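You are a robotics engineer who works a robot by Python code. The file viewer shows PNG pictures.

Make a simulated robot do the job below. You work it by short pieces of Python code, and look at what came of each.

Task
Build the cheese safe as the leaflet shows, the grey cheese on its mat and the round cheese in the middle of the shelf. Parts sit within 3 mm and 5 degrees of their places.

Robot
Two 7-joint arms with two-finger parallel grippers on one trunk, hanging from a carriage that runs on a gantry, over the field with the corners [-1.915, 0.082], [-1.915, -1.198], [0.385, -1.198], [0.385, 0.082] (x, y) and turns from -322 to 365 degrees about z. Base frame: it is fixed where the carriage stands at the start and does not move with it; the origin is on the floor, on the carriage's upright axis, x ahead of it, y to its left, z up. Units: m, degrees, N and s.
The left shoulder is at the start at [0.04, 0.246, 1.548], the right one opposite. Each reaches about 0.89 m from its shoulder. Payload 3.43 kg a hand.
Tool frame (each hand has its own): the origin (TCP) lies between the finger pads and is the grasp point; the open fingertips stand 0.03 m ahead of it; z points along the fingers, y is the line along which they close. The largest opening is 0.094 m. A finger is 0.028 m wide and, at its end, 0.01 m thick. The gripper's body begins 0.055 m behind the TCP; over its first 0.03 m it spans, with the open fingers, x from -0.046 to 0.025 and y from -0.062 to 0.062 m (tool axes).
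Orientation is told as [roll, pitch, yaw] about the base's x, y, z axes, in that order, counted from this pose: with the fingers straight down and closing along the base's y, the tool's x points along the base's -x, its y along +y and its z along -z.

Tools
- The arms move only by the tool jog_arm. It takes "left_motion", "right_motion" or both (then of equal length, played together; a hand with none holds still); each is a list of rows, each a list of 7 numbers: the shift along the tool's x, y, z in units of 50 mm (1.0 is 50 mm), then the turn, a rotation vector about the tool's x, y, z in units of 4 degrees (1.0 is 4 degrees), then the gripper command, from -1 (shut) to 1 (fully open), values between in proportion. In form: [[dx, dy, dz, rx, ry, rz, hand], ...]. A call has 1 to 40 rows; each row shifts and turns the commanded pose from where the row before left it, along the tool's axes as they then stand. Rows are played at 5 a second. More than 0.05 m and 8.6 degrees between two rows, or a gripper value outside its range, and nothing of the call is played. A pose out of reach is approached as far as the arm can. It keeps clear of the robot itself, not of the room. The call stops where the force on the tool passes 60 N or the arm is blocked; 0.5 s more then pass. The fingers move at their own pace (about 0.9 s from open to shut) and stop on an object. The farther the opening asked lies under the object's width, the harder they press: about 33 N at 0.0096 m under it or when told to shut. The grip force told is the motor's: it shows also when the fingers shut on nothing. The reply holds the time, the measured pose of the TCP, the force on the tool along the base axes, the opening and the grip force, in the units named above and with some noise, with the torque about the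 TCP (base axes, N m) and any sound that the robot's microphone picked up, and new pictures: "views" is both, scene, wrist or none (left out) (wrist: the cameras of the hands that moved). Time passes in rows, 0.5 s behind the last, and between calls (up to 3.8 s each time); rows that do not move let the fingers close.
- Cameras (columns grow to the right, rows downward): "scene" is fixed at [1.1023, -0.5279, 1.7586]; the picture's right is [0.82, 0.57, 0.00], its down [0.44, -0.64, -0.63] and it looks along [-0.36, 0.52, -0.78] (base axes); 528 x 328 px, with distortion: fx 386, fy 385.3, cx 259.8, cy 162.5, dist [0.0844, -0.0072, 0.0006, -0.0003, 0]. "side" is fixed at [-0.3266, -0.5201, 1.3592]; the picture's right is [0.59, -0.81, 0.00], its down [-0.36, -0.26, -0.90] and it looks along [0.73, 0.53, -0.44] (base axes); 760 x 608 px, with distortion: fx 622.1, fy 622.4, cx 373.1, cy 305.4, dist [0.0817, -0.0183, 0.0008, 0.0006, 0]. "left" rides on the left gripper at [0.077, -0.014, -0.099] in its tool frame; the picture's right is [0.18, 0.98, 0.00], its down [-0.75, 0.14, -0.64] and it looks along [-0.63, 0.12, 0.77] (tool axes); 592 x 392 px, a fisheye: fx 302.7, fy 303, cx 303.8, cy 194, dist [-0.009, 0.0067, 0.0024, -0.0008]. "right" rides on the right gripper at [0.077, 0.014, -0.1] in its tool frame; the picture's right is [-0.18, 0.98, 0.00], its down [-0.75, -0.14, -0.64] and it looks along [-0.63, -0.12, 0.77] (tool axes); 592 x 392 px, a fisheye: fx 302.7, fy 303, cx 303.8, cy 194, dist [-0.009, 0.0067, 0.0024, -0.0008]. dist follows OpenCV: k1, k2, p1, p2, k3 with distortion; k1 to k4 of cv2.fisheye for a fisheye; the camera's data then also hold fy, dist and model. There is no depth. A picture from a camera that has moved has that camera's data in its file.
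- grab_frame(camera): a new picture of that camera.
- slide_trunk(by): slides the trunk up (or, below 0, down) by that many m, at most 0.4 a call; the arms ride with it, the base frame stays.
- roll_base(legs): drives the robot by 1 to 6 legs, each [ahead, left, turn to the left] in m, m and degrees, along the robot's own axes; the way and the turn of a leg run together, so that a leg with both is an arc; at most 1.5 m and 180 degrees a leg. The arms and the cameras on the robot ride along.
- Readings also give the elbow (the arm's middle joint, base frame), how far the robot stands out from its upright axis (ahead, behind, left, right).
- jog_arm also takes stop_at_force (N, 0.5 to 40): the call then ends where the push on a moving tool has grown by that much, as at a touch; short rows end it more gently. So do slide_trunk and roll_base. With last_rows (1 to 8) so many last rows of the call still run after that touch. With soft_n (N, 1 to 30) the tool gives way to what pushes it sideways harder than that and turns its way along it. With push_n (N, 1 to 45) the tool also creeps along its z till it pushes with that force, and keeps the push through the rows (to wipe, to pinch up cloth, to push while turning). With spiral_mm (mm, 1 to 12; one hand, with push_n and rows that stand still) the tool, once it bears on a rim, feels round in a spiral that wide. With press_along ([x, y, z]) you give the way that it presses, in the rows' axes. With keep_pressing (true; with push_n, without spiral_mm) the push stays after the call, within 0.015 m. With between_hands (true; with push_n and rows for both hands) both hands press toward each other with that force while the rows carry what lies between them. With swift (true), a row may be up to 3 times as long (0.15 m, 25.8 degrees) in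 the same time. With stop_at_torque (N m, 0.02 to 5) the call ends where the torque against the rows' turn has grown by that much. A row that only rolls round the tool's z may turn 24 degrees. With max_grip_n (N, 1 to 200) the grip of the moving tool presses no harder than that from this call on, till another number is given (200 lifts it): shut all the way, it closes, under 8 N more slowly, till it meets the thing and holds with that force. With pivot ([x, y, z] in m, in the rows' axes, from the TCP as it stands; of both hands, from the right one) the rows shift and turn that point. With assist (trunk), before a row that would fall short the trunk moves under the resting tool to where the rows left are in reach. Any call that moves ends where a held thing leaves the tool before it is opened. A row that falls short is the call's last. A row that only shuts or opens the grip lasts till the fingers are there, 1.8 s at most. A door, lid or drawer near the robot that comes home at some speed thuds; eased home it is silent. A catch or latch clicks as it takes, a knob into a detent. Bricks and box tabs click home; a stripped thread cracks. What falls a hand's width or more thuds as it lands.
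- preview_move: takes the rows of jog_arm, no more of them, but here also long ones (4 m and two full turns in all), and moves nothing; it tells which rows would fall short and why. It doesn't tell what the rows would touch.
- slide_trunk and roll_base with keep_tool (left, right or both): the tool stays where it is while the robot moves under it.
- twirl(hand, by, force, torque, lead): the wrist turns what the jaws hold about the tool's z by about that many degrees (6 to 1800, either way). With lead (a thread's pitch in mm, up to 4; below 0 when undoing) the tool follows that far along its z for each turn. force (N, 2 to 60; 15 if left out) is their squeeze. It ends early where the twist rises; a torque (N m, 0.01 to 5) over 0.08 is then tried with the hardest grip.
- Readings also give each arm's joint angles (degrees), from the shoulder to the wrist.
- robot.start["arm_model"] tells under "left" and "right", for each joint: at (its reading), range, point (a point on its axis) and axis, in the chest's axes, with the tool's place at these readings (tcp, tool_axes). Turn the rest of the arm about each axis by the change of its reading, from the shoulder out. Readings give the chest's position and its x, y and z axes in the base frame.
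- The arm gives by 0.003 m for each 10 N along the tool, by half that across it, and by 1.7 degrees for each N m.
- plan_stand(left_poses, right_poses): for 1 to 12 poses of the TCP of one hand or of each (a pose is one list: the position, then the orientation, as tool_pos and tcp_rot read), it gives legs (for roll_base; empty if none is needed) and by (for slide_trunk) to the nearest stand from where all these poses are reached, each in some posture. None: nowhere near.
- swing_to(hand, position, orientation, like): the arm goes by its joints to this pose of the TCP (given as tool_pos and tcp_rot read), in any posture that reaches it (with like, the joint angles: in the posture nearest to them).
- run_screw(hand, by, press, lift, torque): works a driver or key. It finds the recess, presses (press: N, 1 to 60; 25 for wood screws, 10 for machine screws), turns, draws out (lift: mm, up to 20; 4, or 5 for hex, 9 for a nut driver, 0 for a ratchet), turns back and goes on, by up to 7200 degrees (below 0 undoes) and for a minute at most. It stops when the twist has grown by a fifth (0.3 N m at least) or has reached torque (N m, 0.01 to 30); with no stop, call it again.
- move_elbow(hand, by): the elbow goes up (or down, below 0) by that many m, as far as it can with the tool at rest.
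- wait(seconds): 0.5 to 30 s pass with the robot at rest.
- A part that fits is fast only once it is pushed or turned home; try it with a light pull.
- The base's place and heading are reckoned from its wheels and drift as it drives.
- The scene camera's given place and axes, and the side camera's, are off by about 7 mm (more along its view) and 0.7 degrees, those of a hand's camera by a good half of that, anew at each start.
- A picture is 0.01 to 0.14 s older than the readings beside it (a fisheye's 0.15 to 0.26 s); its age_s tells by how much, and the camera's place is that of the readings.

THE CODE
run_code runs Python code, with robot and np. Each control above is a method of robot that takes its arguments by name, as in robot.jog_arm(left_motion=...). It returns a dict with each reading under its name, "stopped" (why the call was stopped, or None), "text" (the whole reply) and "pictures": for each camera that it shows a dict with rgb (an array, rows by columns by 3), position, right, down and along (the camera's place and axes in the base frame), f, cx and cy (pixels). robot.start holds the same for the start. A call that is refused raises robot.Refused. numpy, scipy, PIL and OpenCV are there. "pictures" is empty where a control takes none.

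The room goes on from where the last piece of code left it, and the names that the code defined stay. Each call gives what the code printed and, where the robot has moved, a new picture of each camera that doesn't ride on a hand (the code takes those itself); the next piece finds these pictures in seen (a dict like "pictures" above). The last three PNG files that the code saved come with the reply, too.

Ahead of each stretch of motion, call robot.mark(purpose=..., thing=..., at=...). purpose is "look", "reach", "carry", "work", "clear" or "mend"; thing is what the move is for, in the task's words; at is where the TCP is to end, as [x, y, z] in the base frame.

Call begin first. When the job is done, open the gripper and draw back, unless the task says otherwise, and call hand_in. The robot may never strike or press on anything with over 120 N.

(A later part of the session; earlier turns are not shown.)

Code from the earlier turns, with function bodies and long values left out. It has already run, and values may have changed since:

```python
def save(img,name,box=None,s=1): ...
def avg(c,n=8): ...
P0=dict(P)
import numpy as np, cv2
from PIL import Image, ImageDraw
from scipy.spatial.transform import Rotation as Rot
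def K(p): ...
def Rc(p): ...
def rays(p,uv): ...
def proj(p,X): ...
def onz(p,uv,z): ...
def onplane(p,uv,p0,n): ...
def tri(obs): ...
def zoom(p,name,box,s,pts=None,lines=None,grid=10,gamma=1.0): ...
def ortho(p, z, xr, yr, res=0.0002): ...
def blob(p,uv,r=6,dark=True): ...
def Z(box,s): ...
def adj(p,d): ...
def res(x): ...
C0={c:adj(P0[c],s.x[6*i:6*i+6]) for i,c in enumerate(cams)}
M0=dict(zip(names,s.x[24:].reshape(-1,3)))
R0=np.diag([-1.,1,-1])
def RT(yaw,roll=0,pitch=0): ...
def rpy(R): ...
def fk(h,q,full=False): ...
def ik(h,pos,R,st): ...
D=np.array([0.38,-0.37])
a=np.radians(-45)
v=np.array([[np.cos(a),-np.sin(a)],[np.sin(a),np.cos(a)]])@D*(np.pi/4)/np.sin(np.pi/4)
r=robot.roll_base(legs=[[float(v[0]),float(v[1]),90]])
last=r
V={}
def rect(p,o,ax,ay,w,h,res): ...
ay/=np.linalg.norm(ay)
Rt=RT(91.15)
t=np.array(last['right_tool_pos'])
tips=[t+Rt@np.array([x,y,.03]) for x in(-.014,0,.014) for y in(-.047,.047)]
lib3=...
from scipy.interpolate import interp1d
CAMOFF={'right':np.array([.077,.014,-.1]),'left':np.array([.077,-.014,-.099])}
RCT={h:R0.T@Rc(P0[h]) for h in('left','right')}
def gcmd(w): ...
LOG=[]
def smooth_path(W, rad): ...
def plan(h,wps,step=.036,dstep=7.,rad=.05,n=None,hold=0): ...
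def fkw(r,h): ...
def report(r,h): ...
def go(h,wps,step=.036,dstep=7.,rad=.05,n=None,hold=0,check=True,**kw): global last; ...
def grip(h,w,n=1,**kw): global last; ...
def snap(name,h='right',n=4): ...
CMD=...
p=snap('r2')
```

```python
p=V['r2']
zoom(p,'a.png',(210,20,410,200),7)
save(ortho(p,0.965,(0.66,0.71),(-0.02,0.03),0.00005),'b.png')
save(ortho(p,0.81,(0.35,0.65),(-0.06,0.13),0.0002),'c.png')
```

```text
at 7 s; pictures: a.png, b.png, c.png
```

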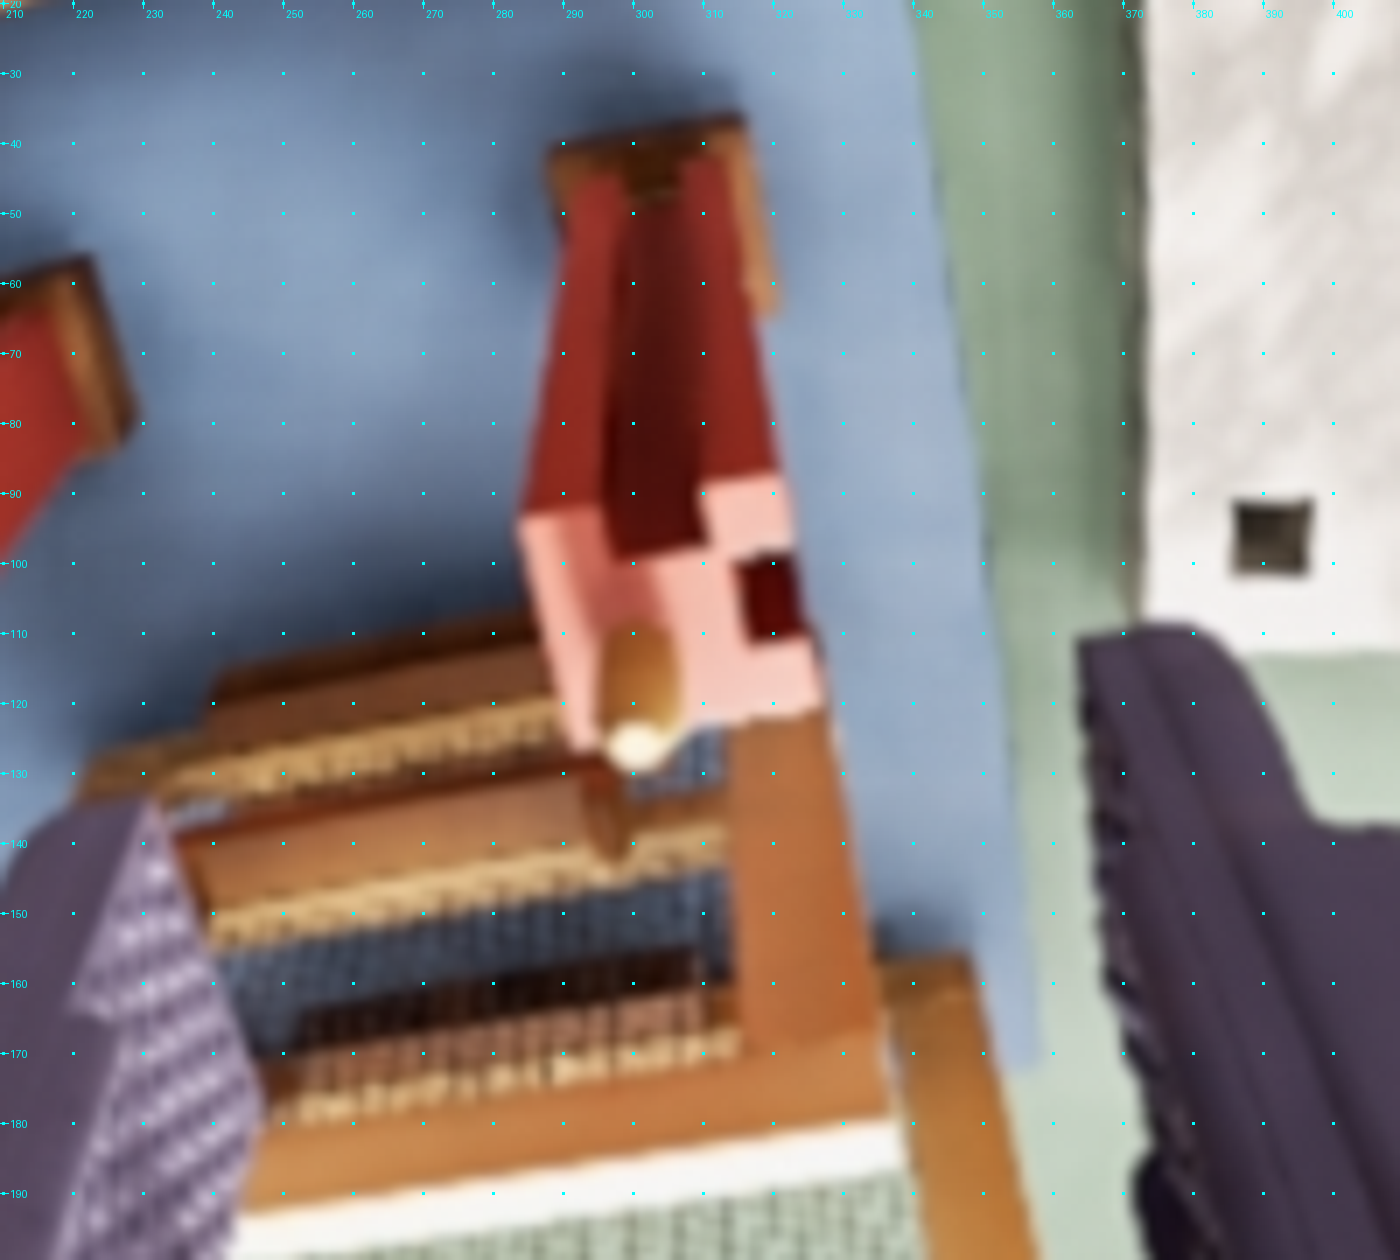

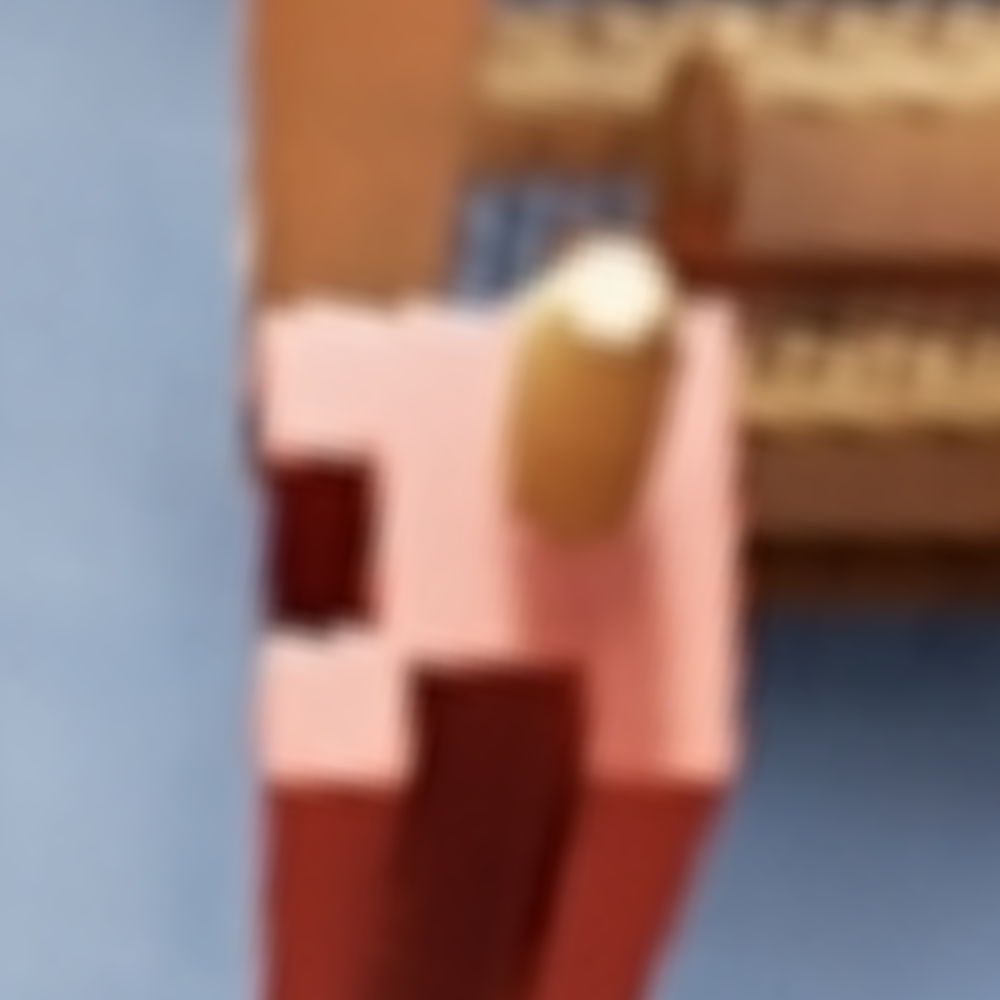

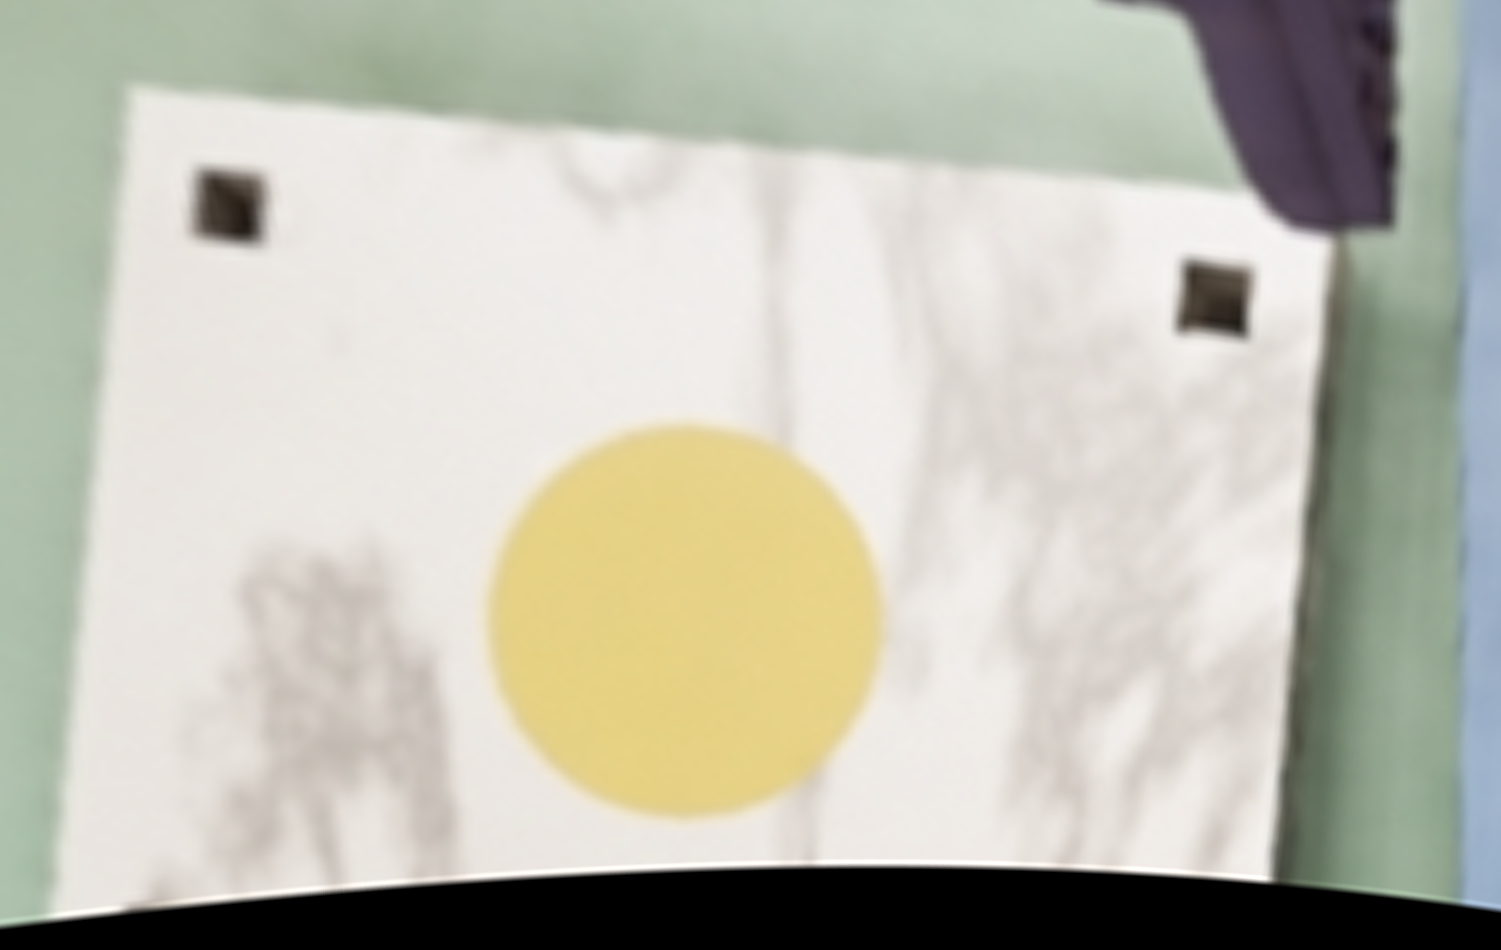

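```python
lib4=r'''
from scipy.ndimage import map_coordinates
PR={}; PM={}; PS={}
def par(n,v,s): PR[n]=np.array(v,float).ravel(); PM[n]=PR[n].copy(); PS[n]=np.broadcast_to(np.array(s,float),PR[n].shape).copy()
def rv(v): return cv2.Rodrigues(np.array(v,float))[0]
def poseR(v): return rv([np.radians(v[3]),np.radians(v[4]),0])@rv([0,0,np.radians(v[5])])
def loop(pts): pts=np.array(pts,float); return [(pts[i],pts[(i+1)%len(pts)]) for i in range(len(pts))]
def rectl(cx,cy,w,h,z): return loop([(cx-w/2,cy-h/2,z),(cx+w/2,cy-h/2,z),(cx+w/2,cy+h/2,z),(cx-w/2,cy+h/2,z)])
def circ(cx,cy,r,z,n=24):
    r=r/np.cos(np.pi/n); return loop([(cx+r*np.cos(t),cy+r*np.sin(t),z) for t in np.arange(n)*2*np.pi/n])
def verts(w,h,z0,z1): return [(np.array([a*w/2,b*h/2,z0]),np.array([a*w/2,b*h/2,z1])) for a in(-1,1) for b in(-1,1)]
# shapes give: straight edges, short (curve) edges, occluder boxes (lo,hi)
def sh_base():
    a,b,hs,W,Hh,rm=PR['d_base']; E=rectl(0,0,W,Hh,0)
    for i in(-1,1):
        for j in(-1,1): E+=rectl(i*a/2,j*b/2,hs,hs,0)
    return E,circ(0,0,rm,0.0002,36),[((-W/2,-Hh/2,-.024),(W/2,Hh/2,0))]
def sh_tray():
    W,Hh=PR['d_tray']; return rectl(0,0,W,Hh,0),[],[((-W/2,-Hh/2,-.006),(W/2,Hh/2,0))]
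def sh_post():   # origin: middle of the top; grooves to -x and -y
    w,g,d,Hh=PR['d_post']; w/=2; g/=2
    pl=[(-w,-w),(-g,-w),(-g,-w+d),(g,-w+d),(g,-w),(w,-w),(w,w),(-w,w),(-w,g),(-w+d,g),(-w+d,-g),(-w,-g)]
    E=loop([(x,y,0) for x,y in pl])+verts(2*w,2*w,-Hh,0)
    B=loop([(x,y,-Hh) for x,y in pl]); E+=[B[i] for i in(0,4,5,6,7,11)]
    return E,[],[((-w,-w,-Hh),(w,w,0)),((-.001,-.001,0),(.009,.009,.02))]
def panel(k):    # origin: middle of the top edge; length along x
    L,t,Hh=PR[k]; return rectl(0,0,L,t,0)+verts(L,t,-Hh,0),[],[((-L/2,-t/2,-Hh),(L/2,t/2,0))]
def sh_shelf():
    L,w,t=PR['d_shelf']; return rectl(0,0,L,w,0),[],[((-L/2,-w/2,-t),(L/2,w/2,0))]
def sh_roof():   # slot at -y
    W,Hh,a,b,rh,sl,sw,sy=PR['d_roof']; Cc=[]
    for i in(-1,1):
        for j in(-1,1): Cc+=circ(i*a/2,j*b/2,rh,0,8)
    return rectl(0,0,W,Hh,0)+rectl(0,-sy,sl,sw,0),Cc,[((-W/2,-Hh/2,-.008),(W/2,Hh/2,0)),((-.016,-.016,0),(.016,.016,.036))]
def sh_round():
    r,h=PR['d_round']; return [],circ(0,0,r,0,24),[((-r*.8,-r*.8,-h),(r*.8,r*.8,0))]
def sh_grey():   # origin: middle of the bottom
    a,b,h=PR['d_grey']; return rectl(0,0,b,b,h)+[(np.array([i*a/2,j*a/2,0]),np.array([i*b/2,j*b/2,h])) for i in(-1,1) for j in(-1,1)]+rectl(0,0,a,a,0),[],[((-s/2,-s/2,0),(s/2,s/2,h*(a-s)/(a-b))) for s in np.linspace(b,a,8)[:-1]]
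SH={'base':sh_base,'tray':sh_tray,'post':sh_post,'back':lambda:panel('d_back'),'side':lambda:panel('d_side'),'front':lambda:panel('d_front'),'shelf':sh_shelf,'roof':sh_roof,'round':sh_round,'grey':sh_grey}
OBJ={}  # name -> (shape, hand or None)
def obj(n,shape,pose,sig,hand=None): OBJ[n]=(shape,hand); par(n,pose,sig)
VW={}
def toolpose(vn):
    v=VW[vn]
    if 'with' in v: return toolpose(v['with'])
    d=PR['v_'+vn]; t=v['t0']+d[:3]; R=rv(np.radians(d[3:]))@v['R0']
    if v.get('frame'):
        f=PR[v['frame']]; Rf=rv(np.radians(f[3:])); c=np.array([.5,0,1.]); t=c+Rf@(t-c)+f[:3]; R=Rf@R
    return t,R
def cam(vn):
    v=VW[vn]; q=dict(v['p'])
    if v['cam'] in('left','right'):
        t,R=toolpose(vn); e=PR['he_'+v['cam']]; q['position']=t+R@(CAMOFF[v['cam']]+e[:3]); Rr=R@rv(np.radians(e[3:]))@RCT[v['cam']]
    else:
        e=PR['c_'+v['cam']]; q['position']=v['p']['position']+e[:3]; Rr=rv(np.radians(e[3:]))@Rc(v['p'])
    q['right'],q['down'],q['along']=Rr.T; return q
def opose(n,vn=None):
    v=PR[n]; t,R=v[:3],poseR(v)
    if OBJ[n][1]:
        tt,Rt=toolpose(vn); Rh=Rt@R0.T; t=tt+Rh@t; R=Rh@R     # hand frame: as base axes at yaw 0
    return t,R
def addview(vn,p,objs,camname=None,frame=None,withv=None,sig=None):
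    c=camname or p['hand']; v={'p':p,'cam':c,'objs':list(objs),'frame':frame,'obs':{},'pts':[]}
    if c in('left','right'):
        v['R0']=Rc(p)@RCT[c].T
        v['t0']=(p['tcam']+p['tread']+p['tfk'])/3 if 'tcam' in p else p['position']-v['R0']@CAMOFF[c]
        v['open']=p['read'][c+'_opening'] if 'read' in p else .094
        par('v_'+vn,np.zeros(6),sig or [.0005]*3+[.06]*3)
    elif withv: v['with']=withv; v['open']=VW[withv]['open']
    VW[vn]=v
def boxes(vn):
    v=VW[vn]; B=[]
    for n in v['objs']:
        t,R=opose(n,vn); B+=[(t,R,np.array(lo),np.array(hi)) for lo,hi in SH[OBJ[n][0]]()[2]]
    if 'open' in v:
        t,R=toolpose(vn); o=v['open']/2
        for lo,hi in [((-.017,o-.0015,-.06),(.017,o+.013,.032)),((-.017,-o-.013,-.06),(.017,-o+.0015,.032)),((-.017,o,-.06),(.017,o+.021,.004)),((-.017,-o-.021,-.06),(.017,-o,.004)),((-.046,-.066,-.085),(.027,.066,-.053))]:
            B.append((t,R,np.array(lo),np.array(hi)))
        if v['cam'] in('scene','side'): B.append((t,R,np.array([-.05,-.066,-.24]),np.array([.1,.066,-.07])))
    return B
def visible(X,o,B):
    ok=np.ones(len(X),bool)
    for t,R,lo,hi in B:
        a=(X-t)@R; d=(o-X)@R; d=np.where(abs(d)<1e-9,1e-9,d)
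        t1=(lo+1e-4-a)/d; t2=(hi-1e-4-a)/d; tn=np.minimum(t1,t2).max(1); tf=np.maximum(t1,t2).min(1)
        ok&=~((tn<tf)&(tf>0)&(tn<1))
    return ok
def wedges(n,vn):
    E,Cc,_=SH[OBJ[n][0]](); t,R=opose(n,vn); return np.array(E+Cc)@R.T+t,len(E)
def measure(vn,rng=2.5,only=None,thr=7):
    v=VW[vn]; c=cam(vn); B=boxes(vn); img=v['p']['rgb'].astype(float); Hh,W=img.shape[:2]
    for n in (only or v['objs']):
        E,ns=wedges(n,vn); ei=[]; tt=[]
        uv=proj(c,E.reshape(-1,3)).reshape(-1,2,2)
        for i in range(len(E)):
            L=np.linalg.norm(uv[i,0]-uv[i,1])
            if i>=ns: ts=[.5]
            elif L<4 or L>2000: continue
            else:
                m=min(2.2/L,.45); ts=np.linspace(m,1-m,int(np.clip(L/2.5,2,22)))
            ei+=[i]*len(ts); tt+=list(ts)
        v['obs'].pop(n,None)
        if not ei: continue
        ei=np.array(ei); tt=np.array(tt); X=E[ei,0]+(E[ei,1]-E[ei,0])*tt[:,None]
        q=proj(c,X); tg=proj(c,X+(E[ei,1]-E[ei,0])*.01)-q; tg/=np.linalg.norm(tg,axis=1)[:,None]+1e-12; nn=np.c_[-tg[:,1],tg[:,0]]
        ok=visible(X,c['position'],B)&(q[:,0]>4)&(q[:,0]<W-5)&(q[:,1]>4)&(q[:,1]<Hh-5)&((X-c['position'])@c['along']>0.02)
        if c['model']=='fisheye': ok&=np.hypot(q[:,0]-c['cx'],q[:,1]-c['cy'])<312
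        ei,tt,q,nn,tg=ei[ok],tt[ok],q[ok],nn[ok],tg[ok]
        if not len(ei): continue
        s=np.arange(-rng-.75,rng+.76,.125); prof=0
        for k in(-.8,0,.8):
            Pq=q[:,None]+nn[:,None]*s[None,:,None]+tg[:,None]*k
            prof=prof+np.stack([map_coordinates(v.setdefault('sp',[__import__('scipy.ndimage').ndimage.spline_filter(img[...,ch]) for ch in range(3)] if 'sp' not in v else None)[ch],[Pq[...,1],Pq[...,0]],order=3,prefilter=False,mode='nearest') for ch in range(3)],-1)/3
        g=np.linalg.norm(prof[:,8:]-prof[:,:-8],axis=2)/np.sqrt(3); sg=s[4:-4]
        pk=np.zeros_like(g,bool); pk[:,1:-1]=(g[:,1:-1]>=g[:,2:])&(g[:,1:-1]>g[:,:-2])
        sc=np.where(pk,g,0)*np.exp(-.5*(sg/(rng*.7))**2); j=np.clip(sc.argmax(1),1,len(sg)-2); I=np.arange(len(j))
        den=g[I,j-1]-2*g[I,j]+g[I,j+1]; off=sg[j]+.125*.5*(g[I,j-1]-g[I,j+1])/np.where(abs(den)<1e-9,-1,den)
        ok=pk[I,j]&(g[I,j]>thr)&(abs(off)<rng)
        if ok.any(): v['obs'][n]=(ei[ok],tt[ok],(q+nn*off[:,None])[ok],nn[ok])
def ores(vn,n,c=None):
    ei,tt,q,nn=VW[vn]['obs'][n]; E,_=wedges(n,vn); X=E[ei,0]+(E[ei,1]-E[ei,0])*tt[:,None]
    return ((proj(c or cam(vn),X)-q)*nn).sum(1)
def deps(vn,n):
    v=VW[vn]; d=[n,'d_'+OBJ[n][0]]
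    if v['cam'] in('left','right'): d+=['v_'+vn,'he_'+v['cam']]+([v['frame']] if v['frame'] else [])
    else: d+=['c_'+v['cam']]+(['v_'+v['with']] if 'with' in v and OBJ[n][1] else [])
    return d
SD={}
def solve(free=None,views=None,it=4,sig=.7):
    free=[f for f in (free or PR) if f in PR]; views=views or list(VW); ix={}; N=0
    for f in free: ix[f]=N; N+=len(PR[f])
    for _ in range(it):
        A=np.zeros((N,N)); b=np.zeros(N)
        for f in free:
            for k in range(len(PR[f])):
                A[ix[f]+k,ix[f]+k]+=1
                if PS[f][k]>0: b[ix[f]+k]-=(PR[f][k]-PM[f][k])/PS[f][k]
        for vn in views:
            c0=cam(vn); cc={}
            for n in VW[vn]['obs']:
                ds=[d for d in deps(vn,n) if d in ix]
                if not ds: continue
                r=ores(vn,n,c0); w=1/(1+(r/.45)**2)/sig**2; J=[]; I=[]
                for d in ds:
                    for k in range(len(PR[d])):
                        if PS[d][k]==0: continue
                        h=PS[d][k]*1e-3; PR[d][k]+=h
                        if d==n or d.startswith('d_'): c=c0
                        else:
                            if (d,k) not in cc: cc[d,k]=cam(vn)
                            c=cc[d,k]
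                        J.append((ores(vn,n,c)-r)*1e3); PR[d][k]-=h; I.append(ix[d]+k)
                if not I: continue
                J=np.array(J); A[np.ix_(I,I)]+=(J*w)@J.T; b[I]-=(J*w)@r
        dx=np.linalg.solve(A,b)
        for f in free: PR[f]+=dx[ix[f]:ix[f]+len(PR[f])]*PS[f]
    sd=np.sqrt(np.diag(np.linalg.inv(A)))
    for f in free: SD[f]=sd[ix[f]:ix[f]+len(PR[f])]*PS[f]
def stats(views=None):
    for vn in views or VW:
        r=np.concatenate([ores(vn,n) for n in VW[vn]['obs']]); print(vn,len(r),'med',round(float(np.median(abs(r))),2),end=' | ')
    print()
def show(*ns):
    for n in ns: print(n,PR[n],'+-',SD.get(n))
def overlay(vn,name,box=None,s=2.6,dots=False,gamma=1.):
    v=VW[vn]; c=cam(vn); Hh,W=v['p']['rgb'].shape[:2]; box=box or (0,0,W,Hh); im=zoom(c,None,box,s,grid=0,gamma=gamma); d=ImageDraw.Draw(im); B=boxes(vn)
    f=lambda q:((q[0]+.5-box[0])*s,(q[1]+.5-box[1])*s)
    for n in v['objs']:
        for a,b in wedges(n,vn)[0]:
            X=np.linspace(a,b,30); ok=visible(X,c['position'],B)&((X-c['position'])@c['along']>0.02); q=proj(c,X)
            for i in range(29):
                if ok[i] and ok[i+1]: d.line([f(q[i]),f(q[i+1])],fill=(0,255,0))
        if dots and n in v['obs']:
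            for q in v['obs'][n][2]:
                x,y=f(q); d.rectangle([x-1,y-1,x+1,y+1],fill=(0,0,255))
    im.save(name)
'''
exec(lib4)
par('he_right',np.zeros(6),[.0025]*3+[.3]*3); par('he_left',np.zeros(6),[.0025]*3+[.3]*3)
for c in('scene','side'):
    par('c_'+c,np.zeros(6),[.008]*3+[.6]*3)
    PR['c_'+c][:]=np.r_[C0[c]['position']-P0[c]['position'],Rot.from_matrix(Rc(C0[c])@Rc(P0[c]).T).as_rotvec(degrees=True)]
par('f_start',np.zeros(6),[.005,.005,0,0,0,.4])
par('d_base',[.2,.15,.014,.244,.194,.04],[.001,.001,.001,.002,.002,.001]); par('d_tray',[.42,.32],.002)
par('d_post',[.024,.0086,.0057,.155],[.0005,.0005,.0005,.002])
par('d_back',[.186,.006,.153],[.002,.001,.002]); par('d_side',[.136,.006,.153],[.002,.001,.002]); par('d_front',[.186,.006,.198],[.002,.001,.003]); par('d_shelf',[.188,.056,.006],[.002,.002,0])
par('d_roof',[.244,.194,.208,.158,.005,.19,.01,.075],[.002,.002,.001,.001,.001,.002,.001,.001])
par('d_round',[.025,.035],[.002,0]); par('d_grey',[.055,.028,.05],.003)
fl=[.005,.005,.005,0,0,2]; st=[.005,.005,.005,1,1,2]
obj('base','base',[.485,.009,.81,0,0,-5.3],fl); obj('tray','tray',[.8503,.0314,.792,0,0,0],fl)
for i,(x,a) in enumerate([(.685,0),(.795,90),(.905,90),(1.015,180)]): obj('p%d'%(i+1),'post',[x,.0065,.965,0,0,a],st)
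obj('back','back',[.7445,.1612,.9454,0,0,0],st); obj('s1','side',[.7395,.086,.9453,0,0,0],st); obj('s2','side',[.96,.0864,.9455,0,0,0],st); obj('front','front',[.955,.1565,.99,0,0,0],st)
obj('shelf','shelf',[.75,-.0833,.814,0,0,0],fl); obj('roof','roof',[.1107,.0528,.795,0,0,188.7],fl)
STATE=['base','tray','p1','p2','p3','p4','back','s1','s2','front','shelf','roof']
addview('scene0',P0['scene'],[s for s in STATE if s!='roof'],'scene'); addview('side0',P0['side'],STATE,'side')
for h in('left','right'):
    vn=h[0]+'0'; addview(vn,P0[h],STATE,h,frame='f_start')
    dR=Rc(C0[h])@Rc(P0[h]).T; PR['v_'+vn][3:]=Rot.from_matrix(dR).as_rotvec(degrees=True); PR['v_'+vn][:3]=C0[h]['position']-cam(vn)['position']
    measure(vn,2.)
addview('r2',V['r2'],STATE); addview('r1',V['r1'],STATE)
for vn in('r1','r2'): PR['v_'+vn][:3]=[-.0015,.003,0]
addview('scene2',avg('scene'),STATE,'scene',withv='r2'); VW['scene2']['objs'].remove('base'); addview('side2',avg('side'),STATE,'side',withv='r2')
import time; t0=time.time()
for vn in('r1','r2'):
    s_=PS['v_'+vn].copy(); PS['v_'+vn]*=10
    for rg in(4,3): measure(vn,rg); solve(['v_'+vn],[vn])
    PS['v_'+vn]=s_
for rg in(2,1.5,1.2):
    for vn in VW: measure(vn,rg)
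    solve(it=3); stats()
print(time.time()-t0); show(*PR)
overlay('r2','a.png',(0,0,592,300),2.7); overlay('side2','b.png',(290,160,600,410),5)
```

```text
scene0 734 med 0.14 | side0 1028 med 0.15 | l0 379 med 0.17 | r0 366 med 0.18 | r2 754 med 0.17 | r1 184 med 0.28 | scene2 712 med 0.16 | side2 1008 med 0.14 | 
scene0 730 med 0.12 | side0 1017 med 0.14 | l0 396 med 0.17 | r0 338 med 0.16 | r2 752 med 0.16 | r1 178 med 0.17 | scene2 703 med 0.13 | side2 1002 med 0.13 | 
scene0 723 med 0.12 | side0 987 med 0.13 | l0 389 med 0.16 | r0 331 med 0.15 | r2 749 med 0.16 | r1 177 med 0.16 | scene2 696 med 0.12 | side2 980 med 0.13 | 
2.343087911605835
he_right [-0.0019  0.0005 -0.0012 -0.0253 -0.0478 -0.0183] +- [0.0011 0.0011 0.0012 0.0561 0.0655 0.1154]
he_left [ 0.0018  0.0011 -0.001  -0.3277  0.3028 -0.0609] +- [0.0015 0.0014 0.0013 0.1043 0.1087 0.1441]
c_scene [-0.0054  0.0043  0.0013 -0.559  -0.3124 -0.102 ] +- [0.0021 0.0025 0.0021 0.1308 0.0617 0.1233]
c_side [ 0.0007 -0.0061  0.0054 -0.3467 -0.0117 -0.2339] +- [0.0021 0.0024 0.0017 0.0554 0.0454 0.119 ]
f_start [ 0.001  -0.0008  0.      0.      0.     -0.0128] +- [0.0016 0.0016 0.     0.     0.     0.0914]
d_base [0.2    0.1499 0.0137 0.2445 0.1941 0.0396] +- [0.0004 0.0004 0.0002 0.0004 0.0004 0.0001]
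d_tray [0.419  0.3192] +- [0.0007 0.0005]
d_post [0.0237 0.0088 0.0056 0.1535] +- [0.0001 0.0002 0.0001 0.0005]
d_back [0.186  0.0076 0.153 ] +- [0.0004 0.0001 0.002 ]
d_side [0.1359 0.008  0.153 ] +- [0.0004 0.0001 0.002 ]
d_front [0.1857 0.0081 0.198 ] +- [0.0005 0.0002 0.003 ]
d_shelf [0.1865 0.0551 0.006 ] +- [0.0004 0.0003 0.    ]
d_roof [0.2434 0.1934 0.2078 0.1578 0.0046 0.1891 0.0108 0.0752] +- [0.0005 0.0004 0.0005 0.0005 0.0001 0.0008 0.0003 0.0002]
d_round [0.025 0.035] +- [0.002 0.   ]
d_grey [0.055 0.028 0.05 ] +- [0.003 0.003 0.003]
base [ 0.4859  0.0091  0.8089  0.      0.     -5.3853] +- [0.0011 0.0011 0.0012 0.     0.     0.1297]
tray [0.8506 0.0316 0.7936 0.     0.     0.1081] +- [0.0011 0.0012 0.0012 0.     0.     0.1254]
p1 [ 0.6857  0.0064  0.9641 -0.0255 -0.06   -0.1189] +- [0.0011 0.0011 0.0011 0.1105 0.0836 0.3151]
p2 [ 0.7958  0.0066  0.9631  0.1242 -0.3185 91.3491] +- [0.0011 0.0012 0.0012 0.1341 0.151  0.5741]
p3 [ 0.9057  0.0069  0.9628 -0.1524  0.0591 97.5615] +- [0.0012 0.0012 0.0012 0.1457 0.2388 0.5246]
p4 [  1.0158   0.0068   0.963   -0.0959  -0.1211 181.5502] +- [0.0013 0.0014 0.0012 0.1603 0.2369 0.5815]
back [ 0.7456  0.1616  0.9442 -0.1673 -0.2515  0.062 ] +- [0.0012 0.0011 0.0011 0.1161 0.1313 0.1303]
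s1 [ 0.7406  0.0865  0.9446  0.0594 -0.1621  0.1277] +- [0.0011 0.0011 0.0011 0.1589 0.1262 0.1821]
s2 [ 0.9612  0.0873  0.9436 -0.1418  0.2155  0.344 ] +- [0.0012 0.0013 0.0012 0.1693 0.1893 0.1549]
front [0.9561 0.1568 0.9885 1.2968 0.0975 0.1843] +- [0.0013 0.0013 0.0012 0.1411 0.1595 0.1612]
shelf [ 0.7507 -0.0831  0.8142  0.      0.      0.0914] +- [0.0011 0.0011 0.0012 0.     0.     0.1678]
roof [  0.1104   0.0508   0.7947   0.       0.     188.8642] +- [0.0013 0.0015 0.0012 0.     0.     0.1313]
v_l0 [-0.0001  0.      0.      0.0118  0.0111  0.0013] +- [0.0005 0.0005 0.0005 0.0589 0.0589 0.059 ]
v_r0 [ 0.0001 -0.0001 -0.0003 -0.0286  0.0242 -0.0115] +- [0.0005 0.0005 0.0004 0.0535 0.0555 0.0581]
v_r2 [-0.0004 -0.0004  0.0001  0.0099  0.0318 -0.0282] +- [0.0004 0.0004 0.0004 0.0525 0.0483 0.0491]
v_r1 [ 0.0004  0.0004  0.0002  0.0133 -0.0023  0.0396] +- [0.0004 0.0004 0.0004 0.0546 0.0535 0.0497]
at 7 s; pictures: a.png, b.png
```

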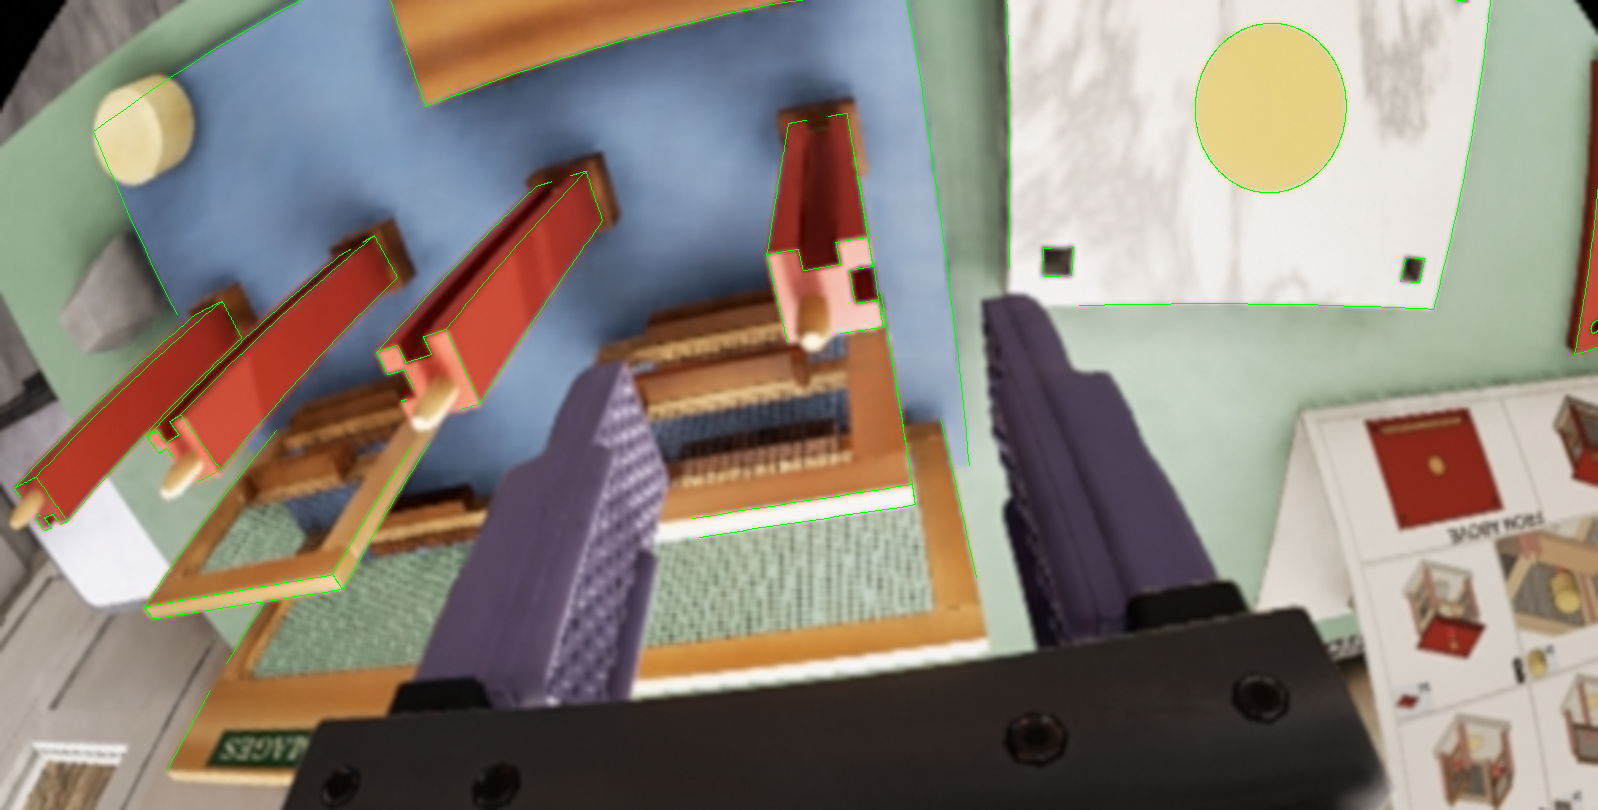

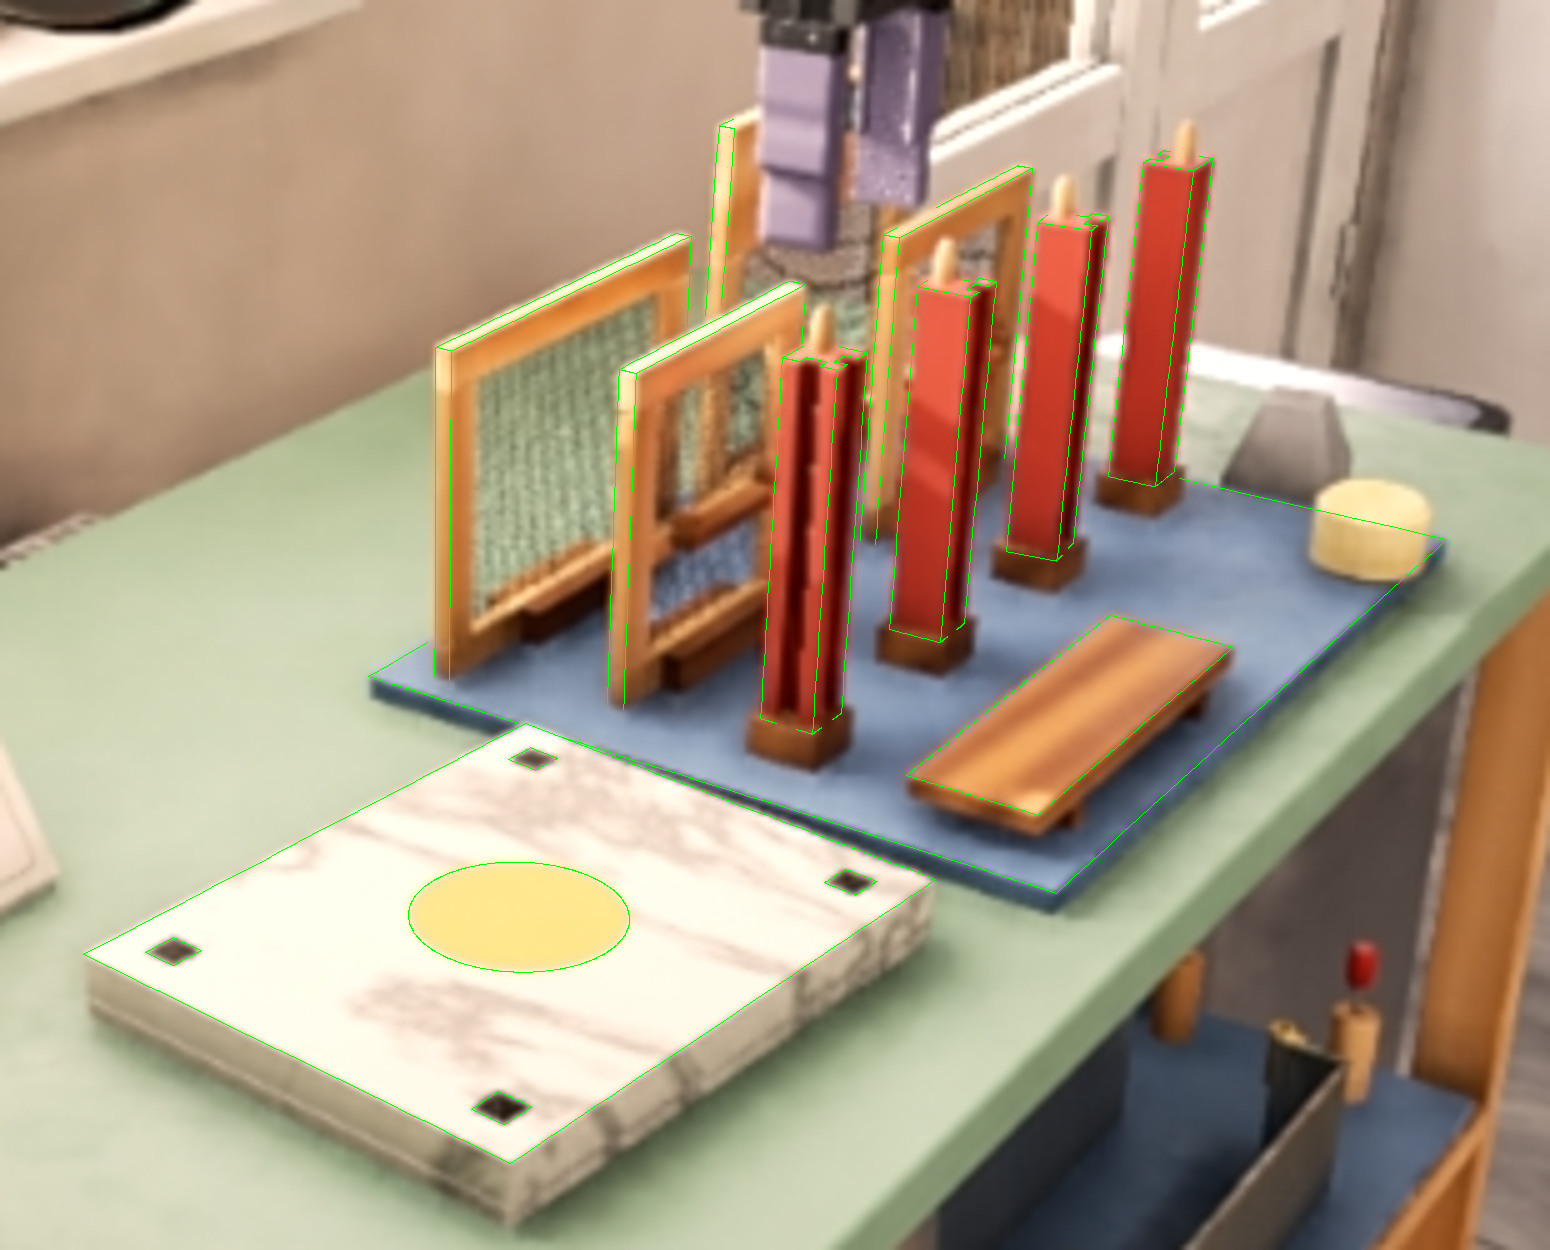

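```python
def toolcam(h,img=None):
    q=dict(P0[h]); e=PR['he_'+h]; q['position']=CAMOFF[h]+e[:3]; q['right'],q['down'],q['along']=(rv(np.radians(e[3:]))@RCT[h]).T
    if img is not None: q['rgb']=img
    return q
tc=toolcam('right')
for z in(.03,.025,.02):
    print(z); print(onz(tc,[(201.7,139.5),(218.5,183.5),(396.7,106.3),(231.2,133),(247,178),(363.3,110.3)],z)*1000)
a=zoom(P0['right'],None,(170,125,240,275),7); b=zoom(P0['right'],None,(380,90,450,240),7); c=zoom(V['r2'],None,(200,120,270,270),7)
im=Image.new('RGB',(1470,1050)); [im.paste(x,(490*i,0)) for i,x in enumerate((a,b,c))]; im.save('a.png')
t,R=toolpose('r2'); o=.0294
L=[]
for s_ in(-1,1):
    for x in(-.014,.014):
        L+=[(t+R@np.array([x,s_*o,.03]),t+R@np.array([x,s_*o,-.03])),(t+R@np.array([x,s_*(o+.01),.03]),t+R@np.array([x,s_*(o+.01),0]))]
    L+=[(t+R@np.array([-.014,s_*o,.03]),t+R@np.array([.014,s_*o,.03]))]
zoom(cam('side2'),'b.png',(425,130,505,240),10,lines=L,grid=0)
zoom(cam('scene2'),'c.png',(215,90,285,170),13,lines=L,grid=0,gamma=.7)
```

```text
0.03
[[ 12.4594 -50.5918  30.    ]
 [-16.637  -51.6774  30.    ]
 [ 12.4973  48.0826  30.    ]
 [ 12.508  -33.9966  30.    ]
 [-16.1324 -34.2564  30.    ]
 [ 12.5726  31.5561  30.    ]]
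0.025
[[ 14.8453 -48.1111  25.    ]
 [-13.1422 -49.1553  25.    ]
 [ 14.8818  46.8027  25.    ]
 [ 14.8921 -32.1483  25.    ]
 [-12.6568 -32.3983  25.    ]
 [ 14.9542  30.9061  25.    ]]
0.02
[[ 17.2313 -45.6304  20.    ]
 [ -9.6473 -46.6332  20.    ]
 [ 17.2663  45.5229  20.    ]
 [ 17.2761 -30.3001  20.    ]
 [ -9.1812 -30.5401  20.    ]
 [ 17.3358  30.256   20.    ]]
at 7 s; pictures: a.png, b.png, c.png
```

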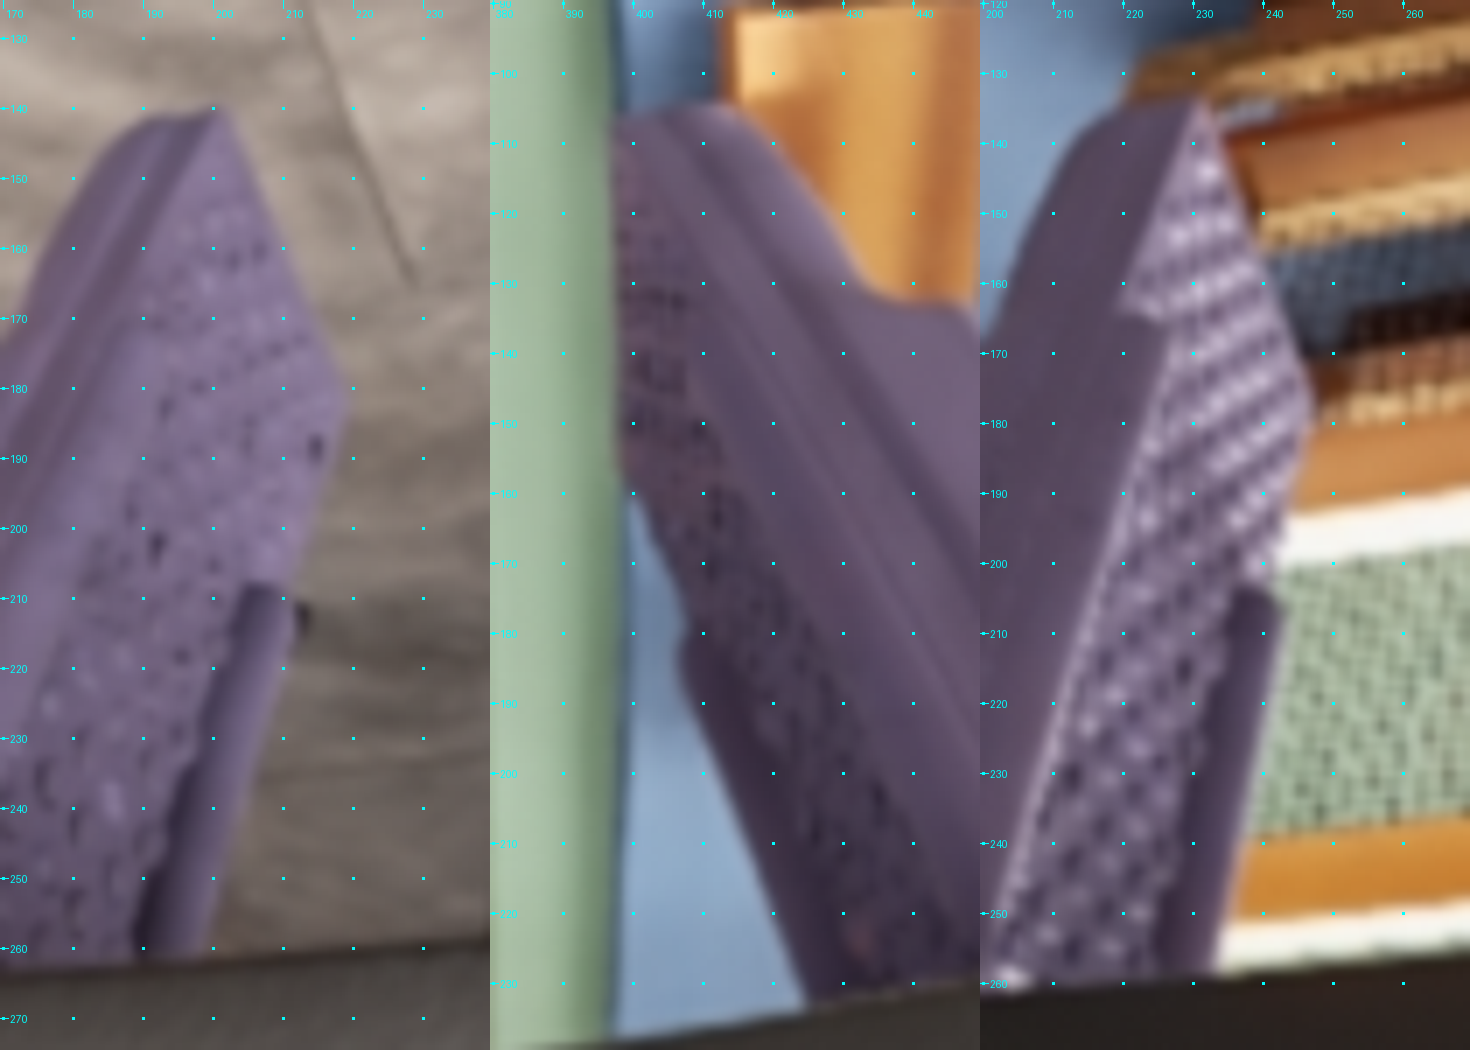

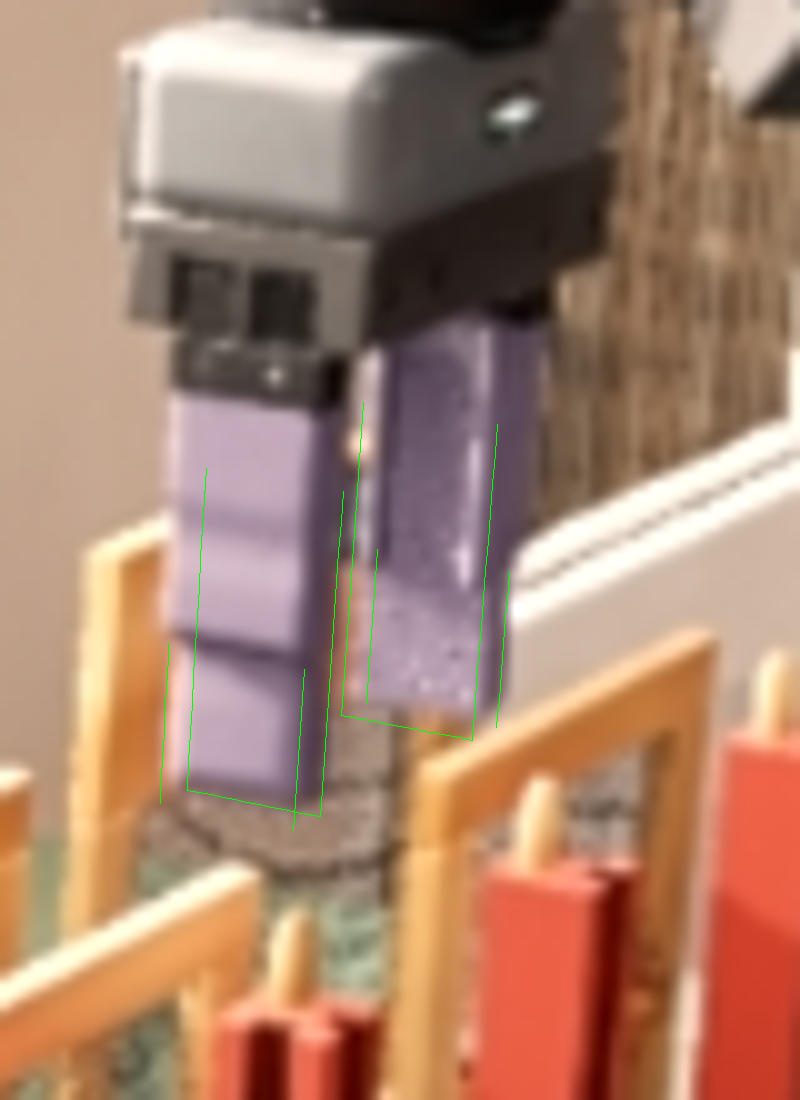

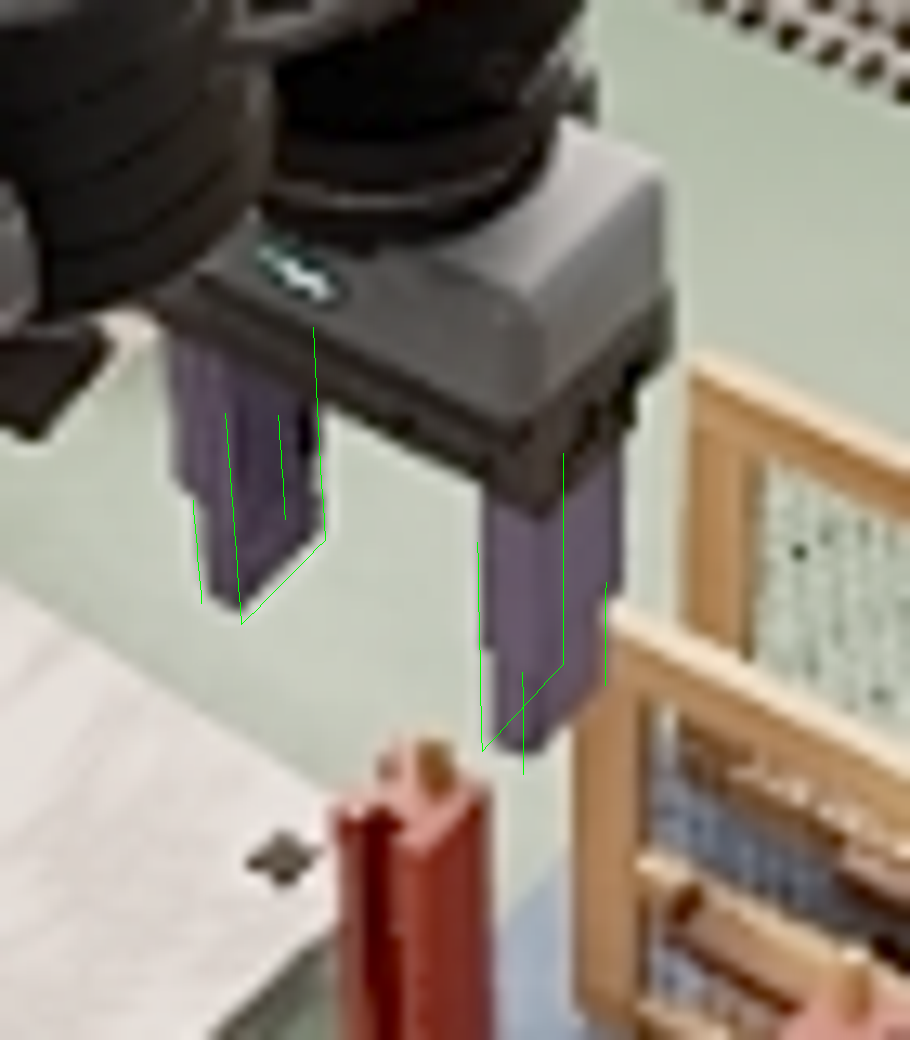

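```python
PM['he_right'][:3]=[-.002,.0013,.002]; PS['he_right'][:3]=[.0007,.0003,.0006]
solve(it=4)
for vn in VW: measure(vn,1.2)
solve(it=3); show('he_right','base','tray','p1')
def actual(vn): t,R=toolpose(vn); return t,rpy(R)
def sync(vn):
    h=VW[vn]['cam']; t,a=actual(vn); a[2]=CMD[h]['a'][2]+(a[2]-CMD[h]['a'][2]+180)%360-180
    print('sync: actual-cmd',np.round((t-CMD[h]['p'])*1000,1),np.round(a-CMD[h]['a'],2)); CMD[h]['p']=t.copy(); CMD[h]['a']=a
def look(vn,h='right',extra=(),side=False,rngs=(3,2,1.3)):
    p=snap(vn,h); addview(vn,p,STATE); vs=[vn]
    if side: addview(vn+'s',avg('side',6),STATE,'side',withv=vn); vs.append(vn+'s')
    for rg in rngs:
        for v in vs: measure(v,rg)
        solve(['v_'+vn]+list(extra),vs)
    stats(vs); t,a=actual(vn); print('actual',t,np.round(a,2),'minus cmd',np.round((t-CMD[h]['p'])*1000,1),'dv',np.round(PR['v_'+vn][:3]*1000,1),np.round(PR['v_'+vn][3:],2)); show(*extra)
sync('r2')
g=PR['p1'][:3]+[0,0,-.018]
go('right',[([g[0],g[1],1.01],90,.055),(g,90,.042)],step=.025)
look('r3',extra=['p1']); overlay('r3','a.png',(0,0,592,300),2.7)
```

```text
he_right [-0.0021  0.0013  0.0014 -0.008  -0.0611 -0.0213] +- [0.0006 0.0003 0.0005 0.0551 0.0644 0.115 ]
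base [ 0.4854  0.0092  0.8067  0.      0.     -5.3624] +- [0.0006 0.0008 0.0008 0.     0.     0.1291]
tray [0.8499 0.0318 0.7915 0.     0.     0.1164] +- [0.0006 0.0009 0.0008 0.     0.     0.1249]
p1 [ 0.6849  0.0065  0.962   0.0023 -0.0808 -0.1152] +- [0.0005 0.0007 0.0007 0.1099 0.0833 0.3146]
sync: actual-cmd [2.1 0.3 2.9] [0.16 0.21 0.02]
t 8.9 stop: None | cmd [0.6849 0.0065 0.944 ] [ 0.  0. 90.] | d(mm) [-1.3 -0.9 -3.7] [-0.2, -0.3, 90.1] F [-0.1, 0.2, -0.7] T [0.03, 0.0, -0.01] open 0.0406 0.0
   q [-10.1, -1.8, 11.6, 92.8, -0.8, -82.2, -9.7] chest z 1.5477 ["right joints allow a turn about the tool's z of: [120.0, -280.0]"]
r3 cam-cmd [-2.3 -1.7 -3.3] read-cmd [-1.3 -0.9 -3.7] fk-cmd [-0.3 -1.4 -3.1] rpy [-0.15 -0.25 90.09]
r3 610 med 0.26 | 
actual [0.683  0.0054 0.9405] [ 0.06 -0.26 90.04] minus cmd [-1.9 -1.1 -3.5] dv [-0.6  0.2 -0.2] [ 0.    0.21 -0.05]
p1 [ 0.6849  0.0064  0.9613  0.2689 -0.0957  0.0562] +- [0.0001 0.0003 0.0003 0.1316 0.0642 0.2397]
at 9 s; pictures: scene, side, a.png
```

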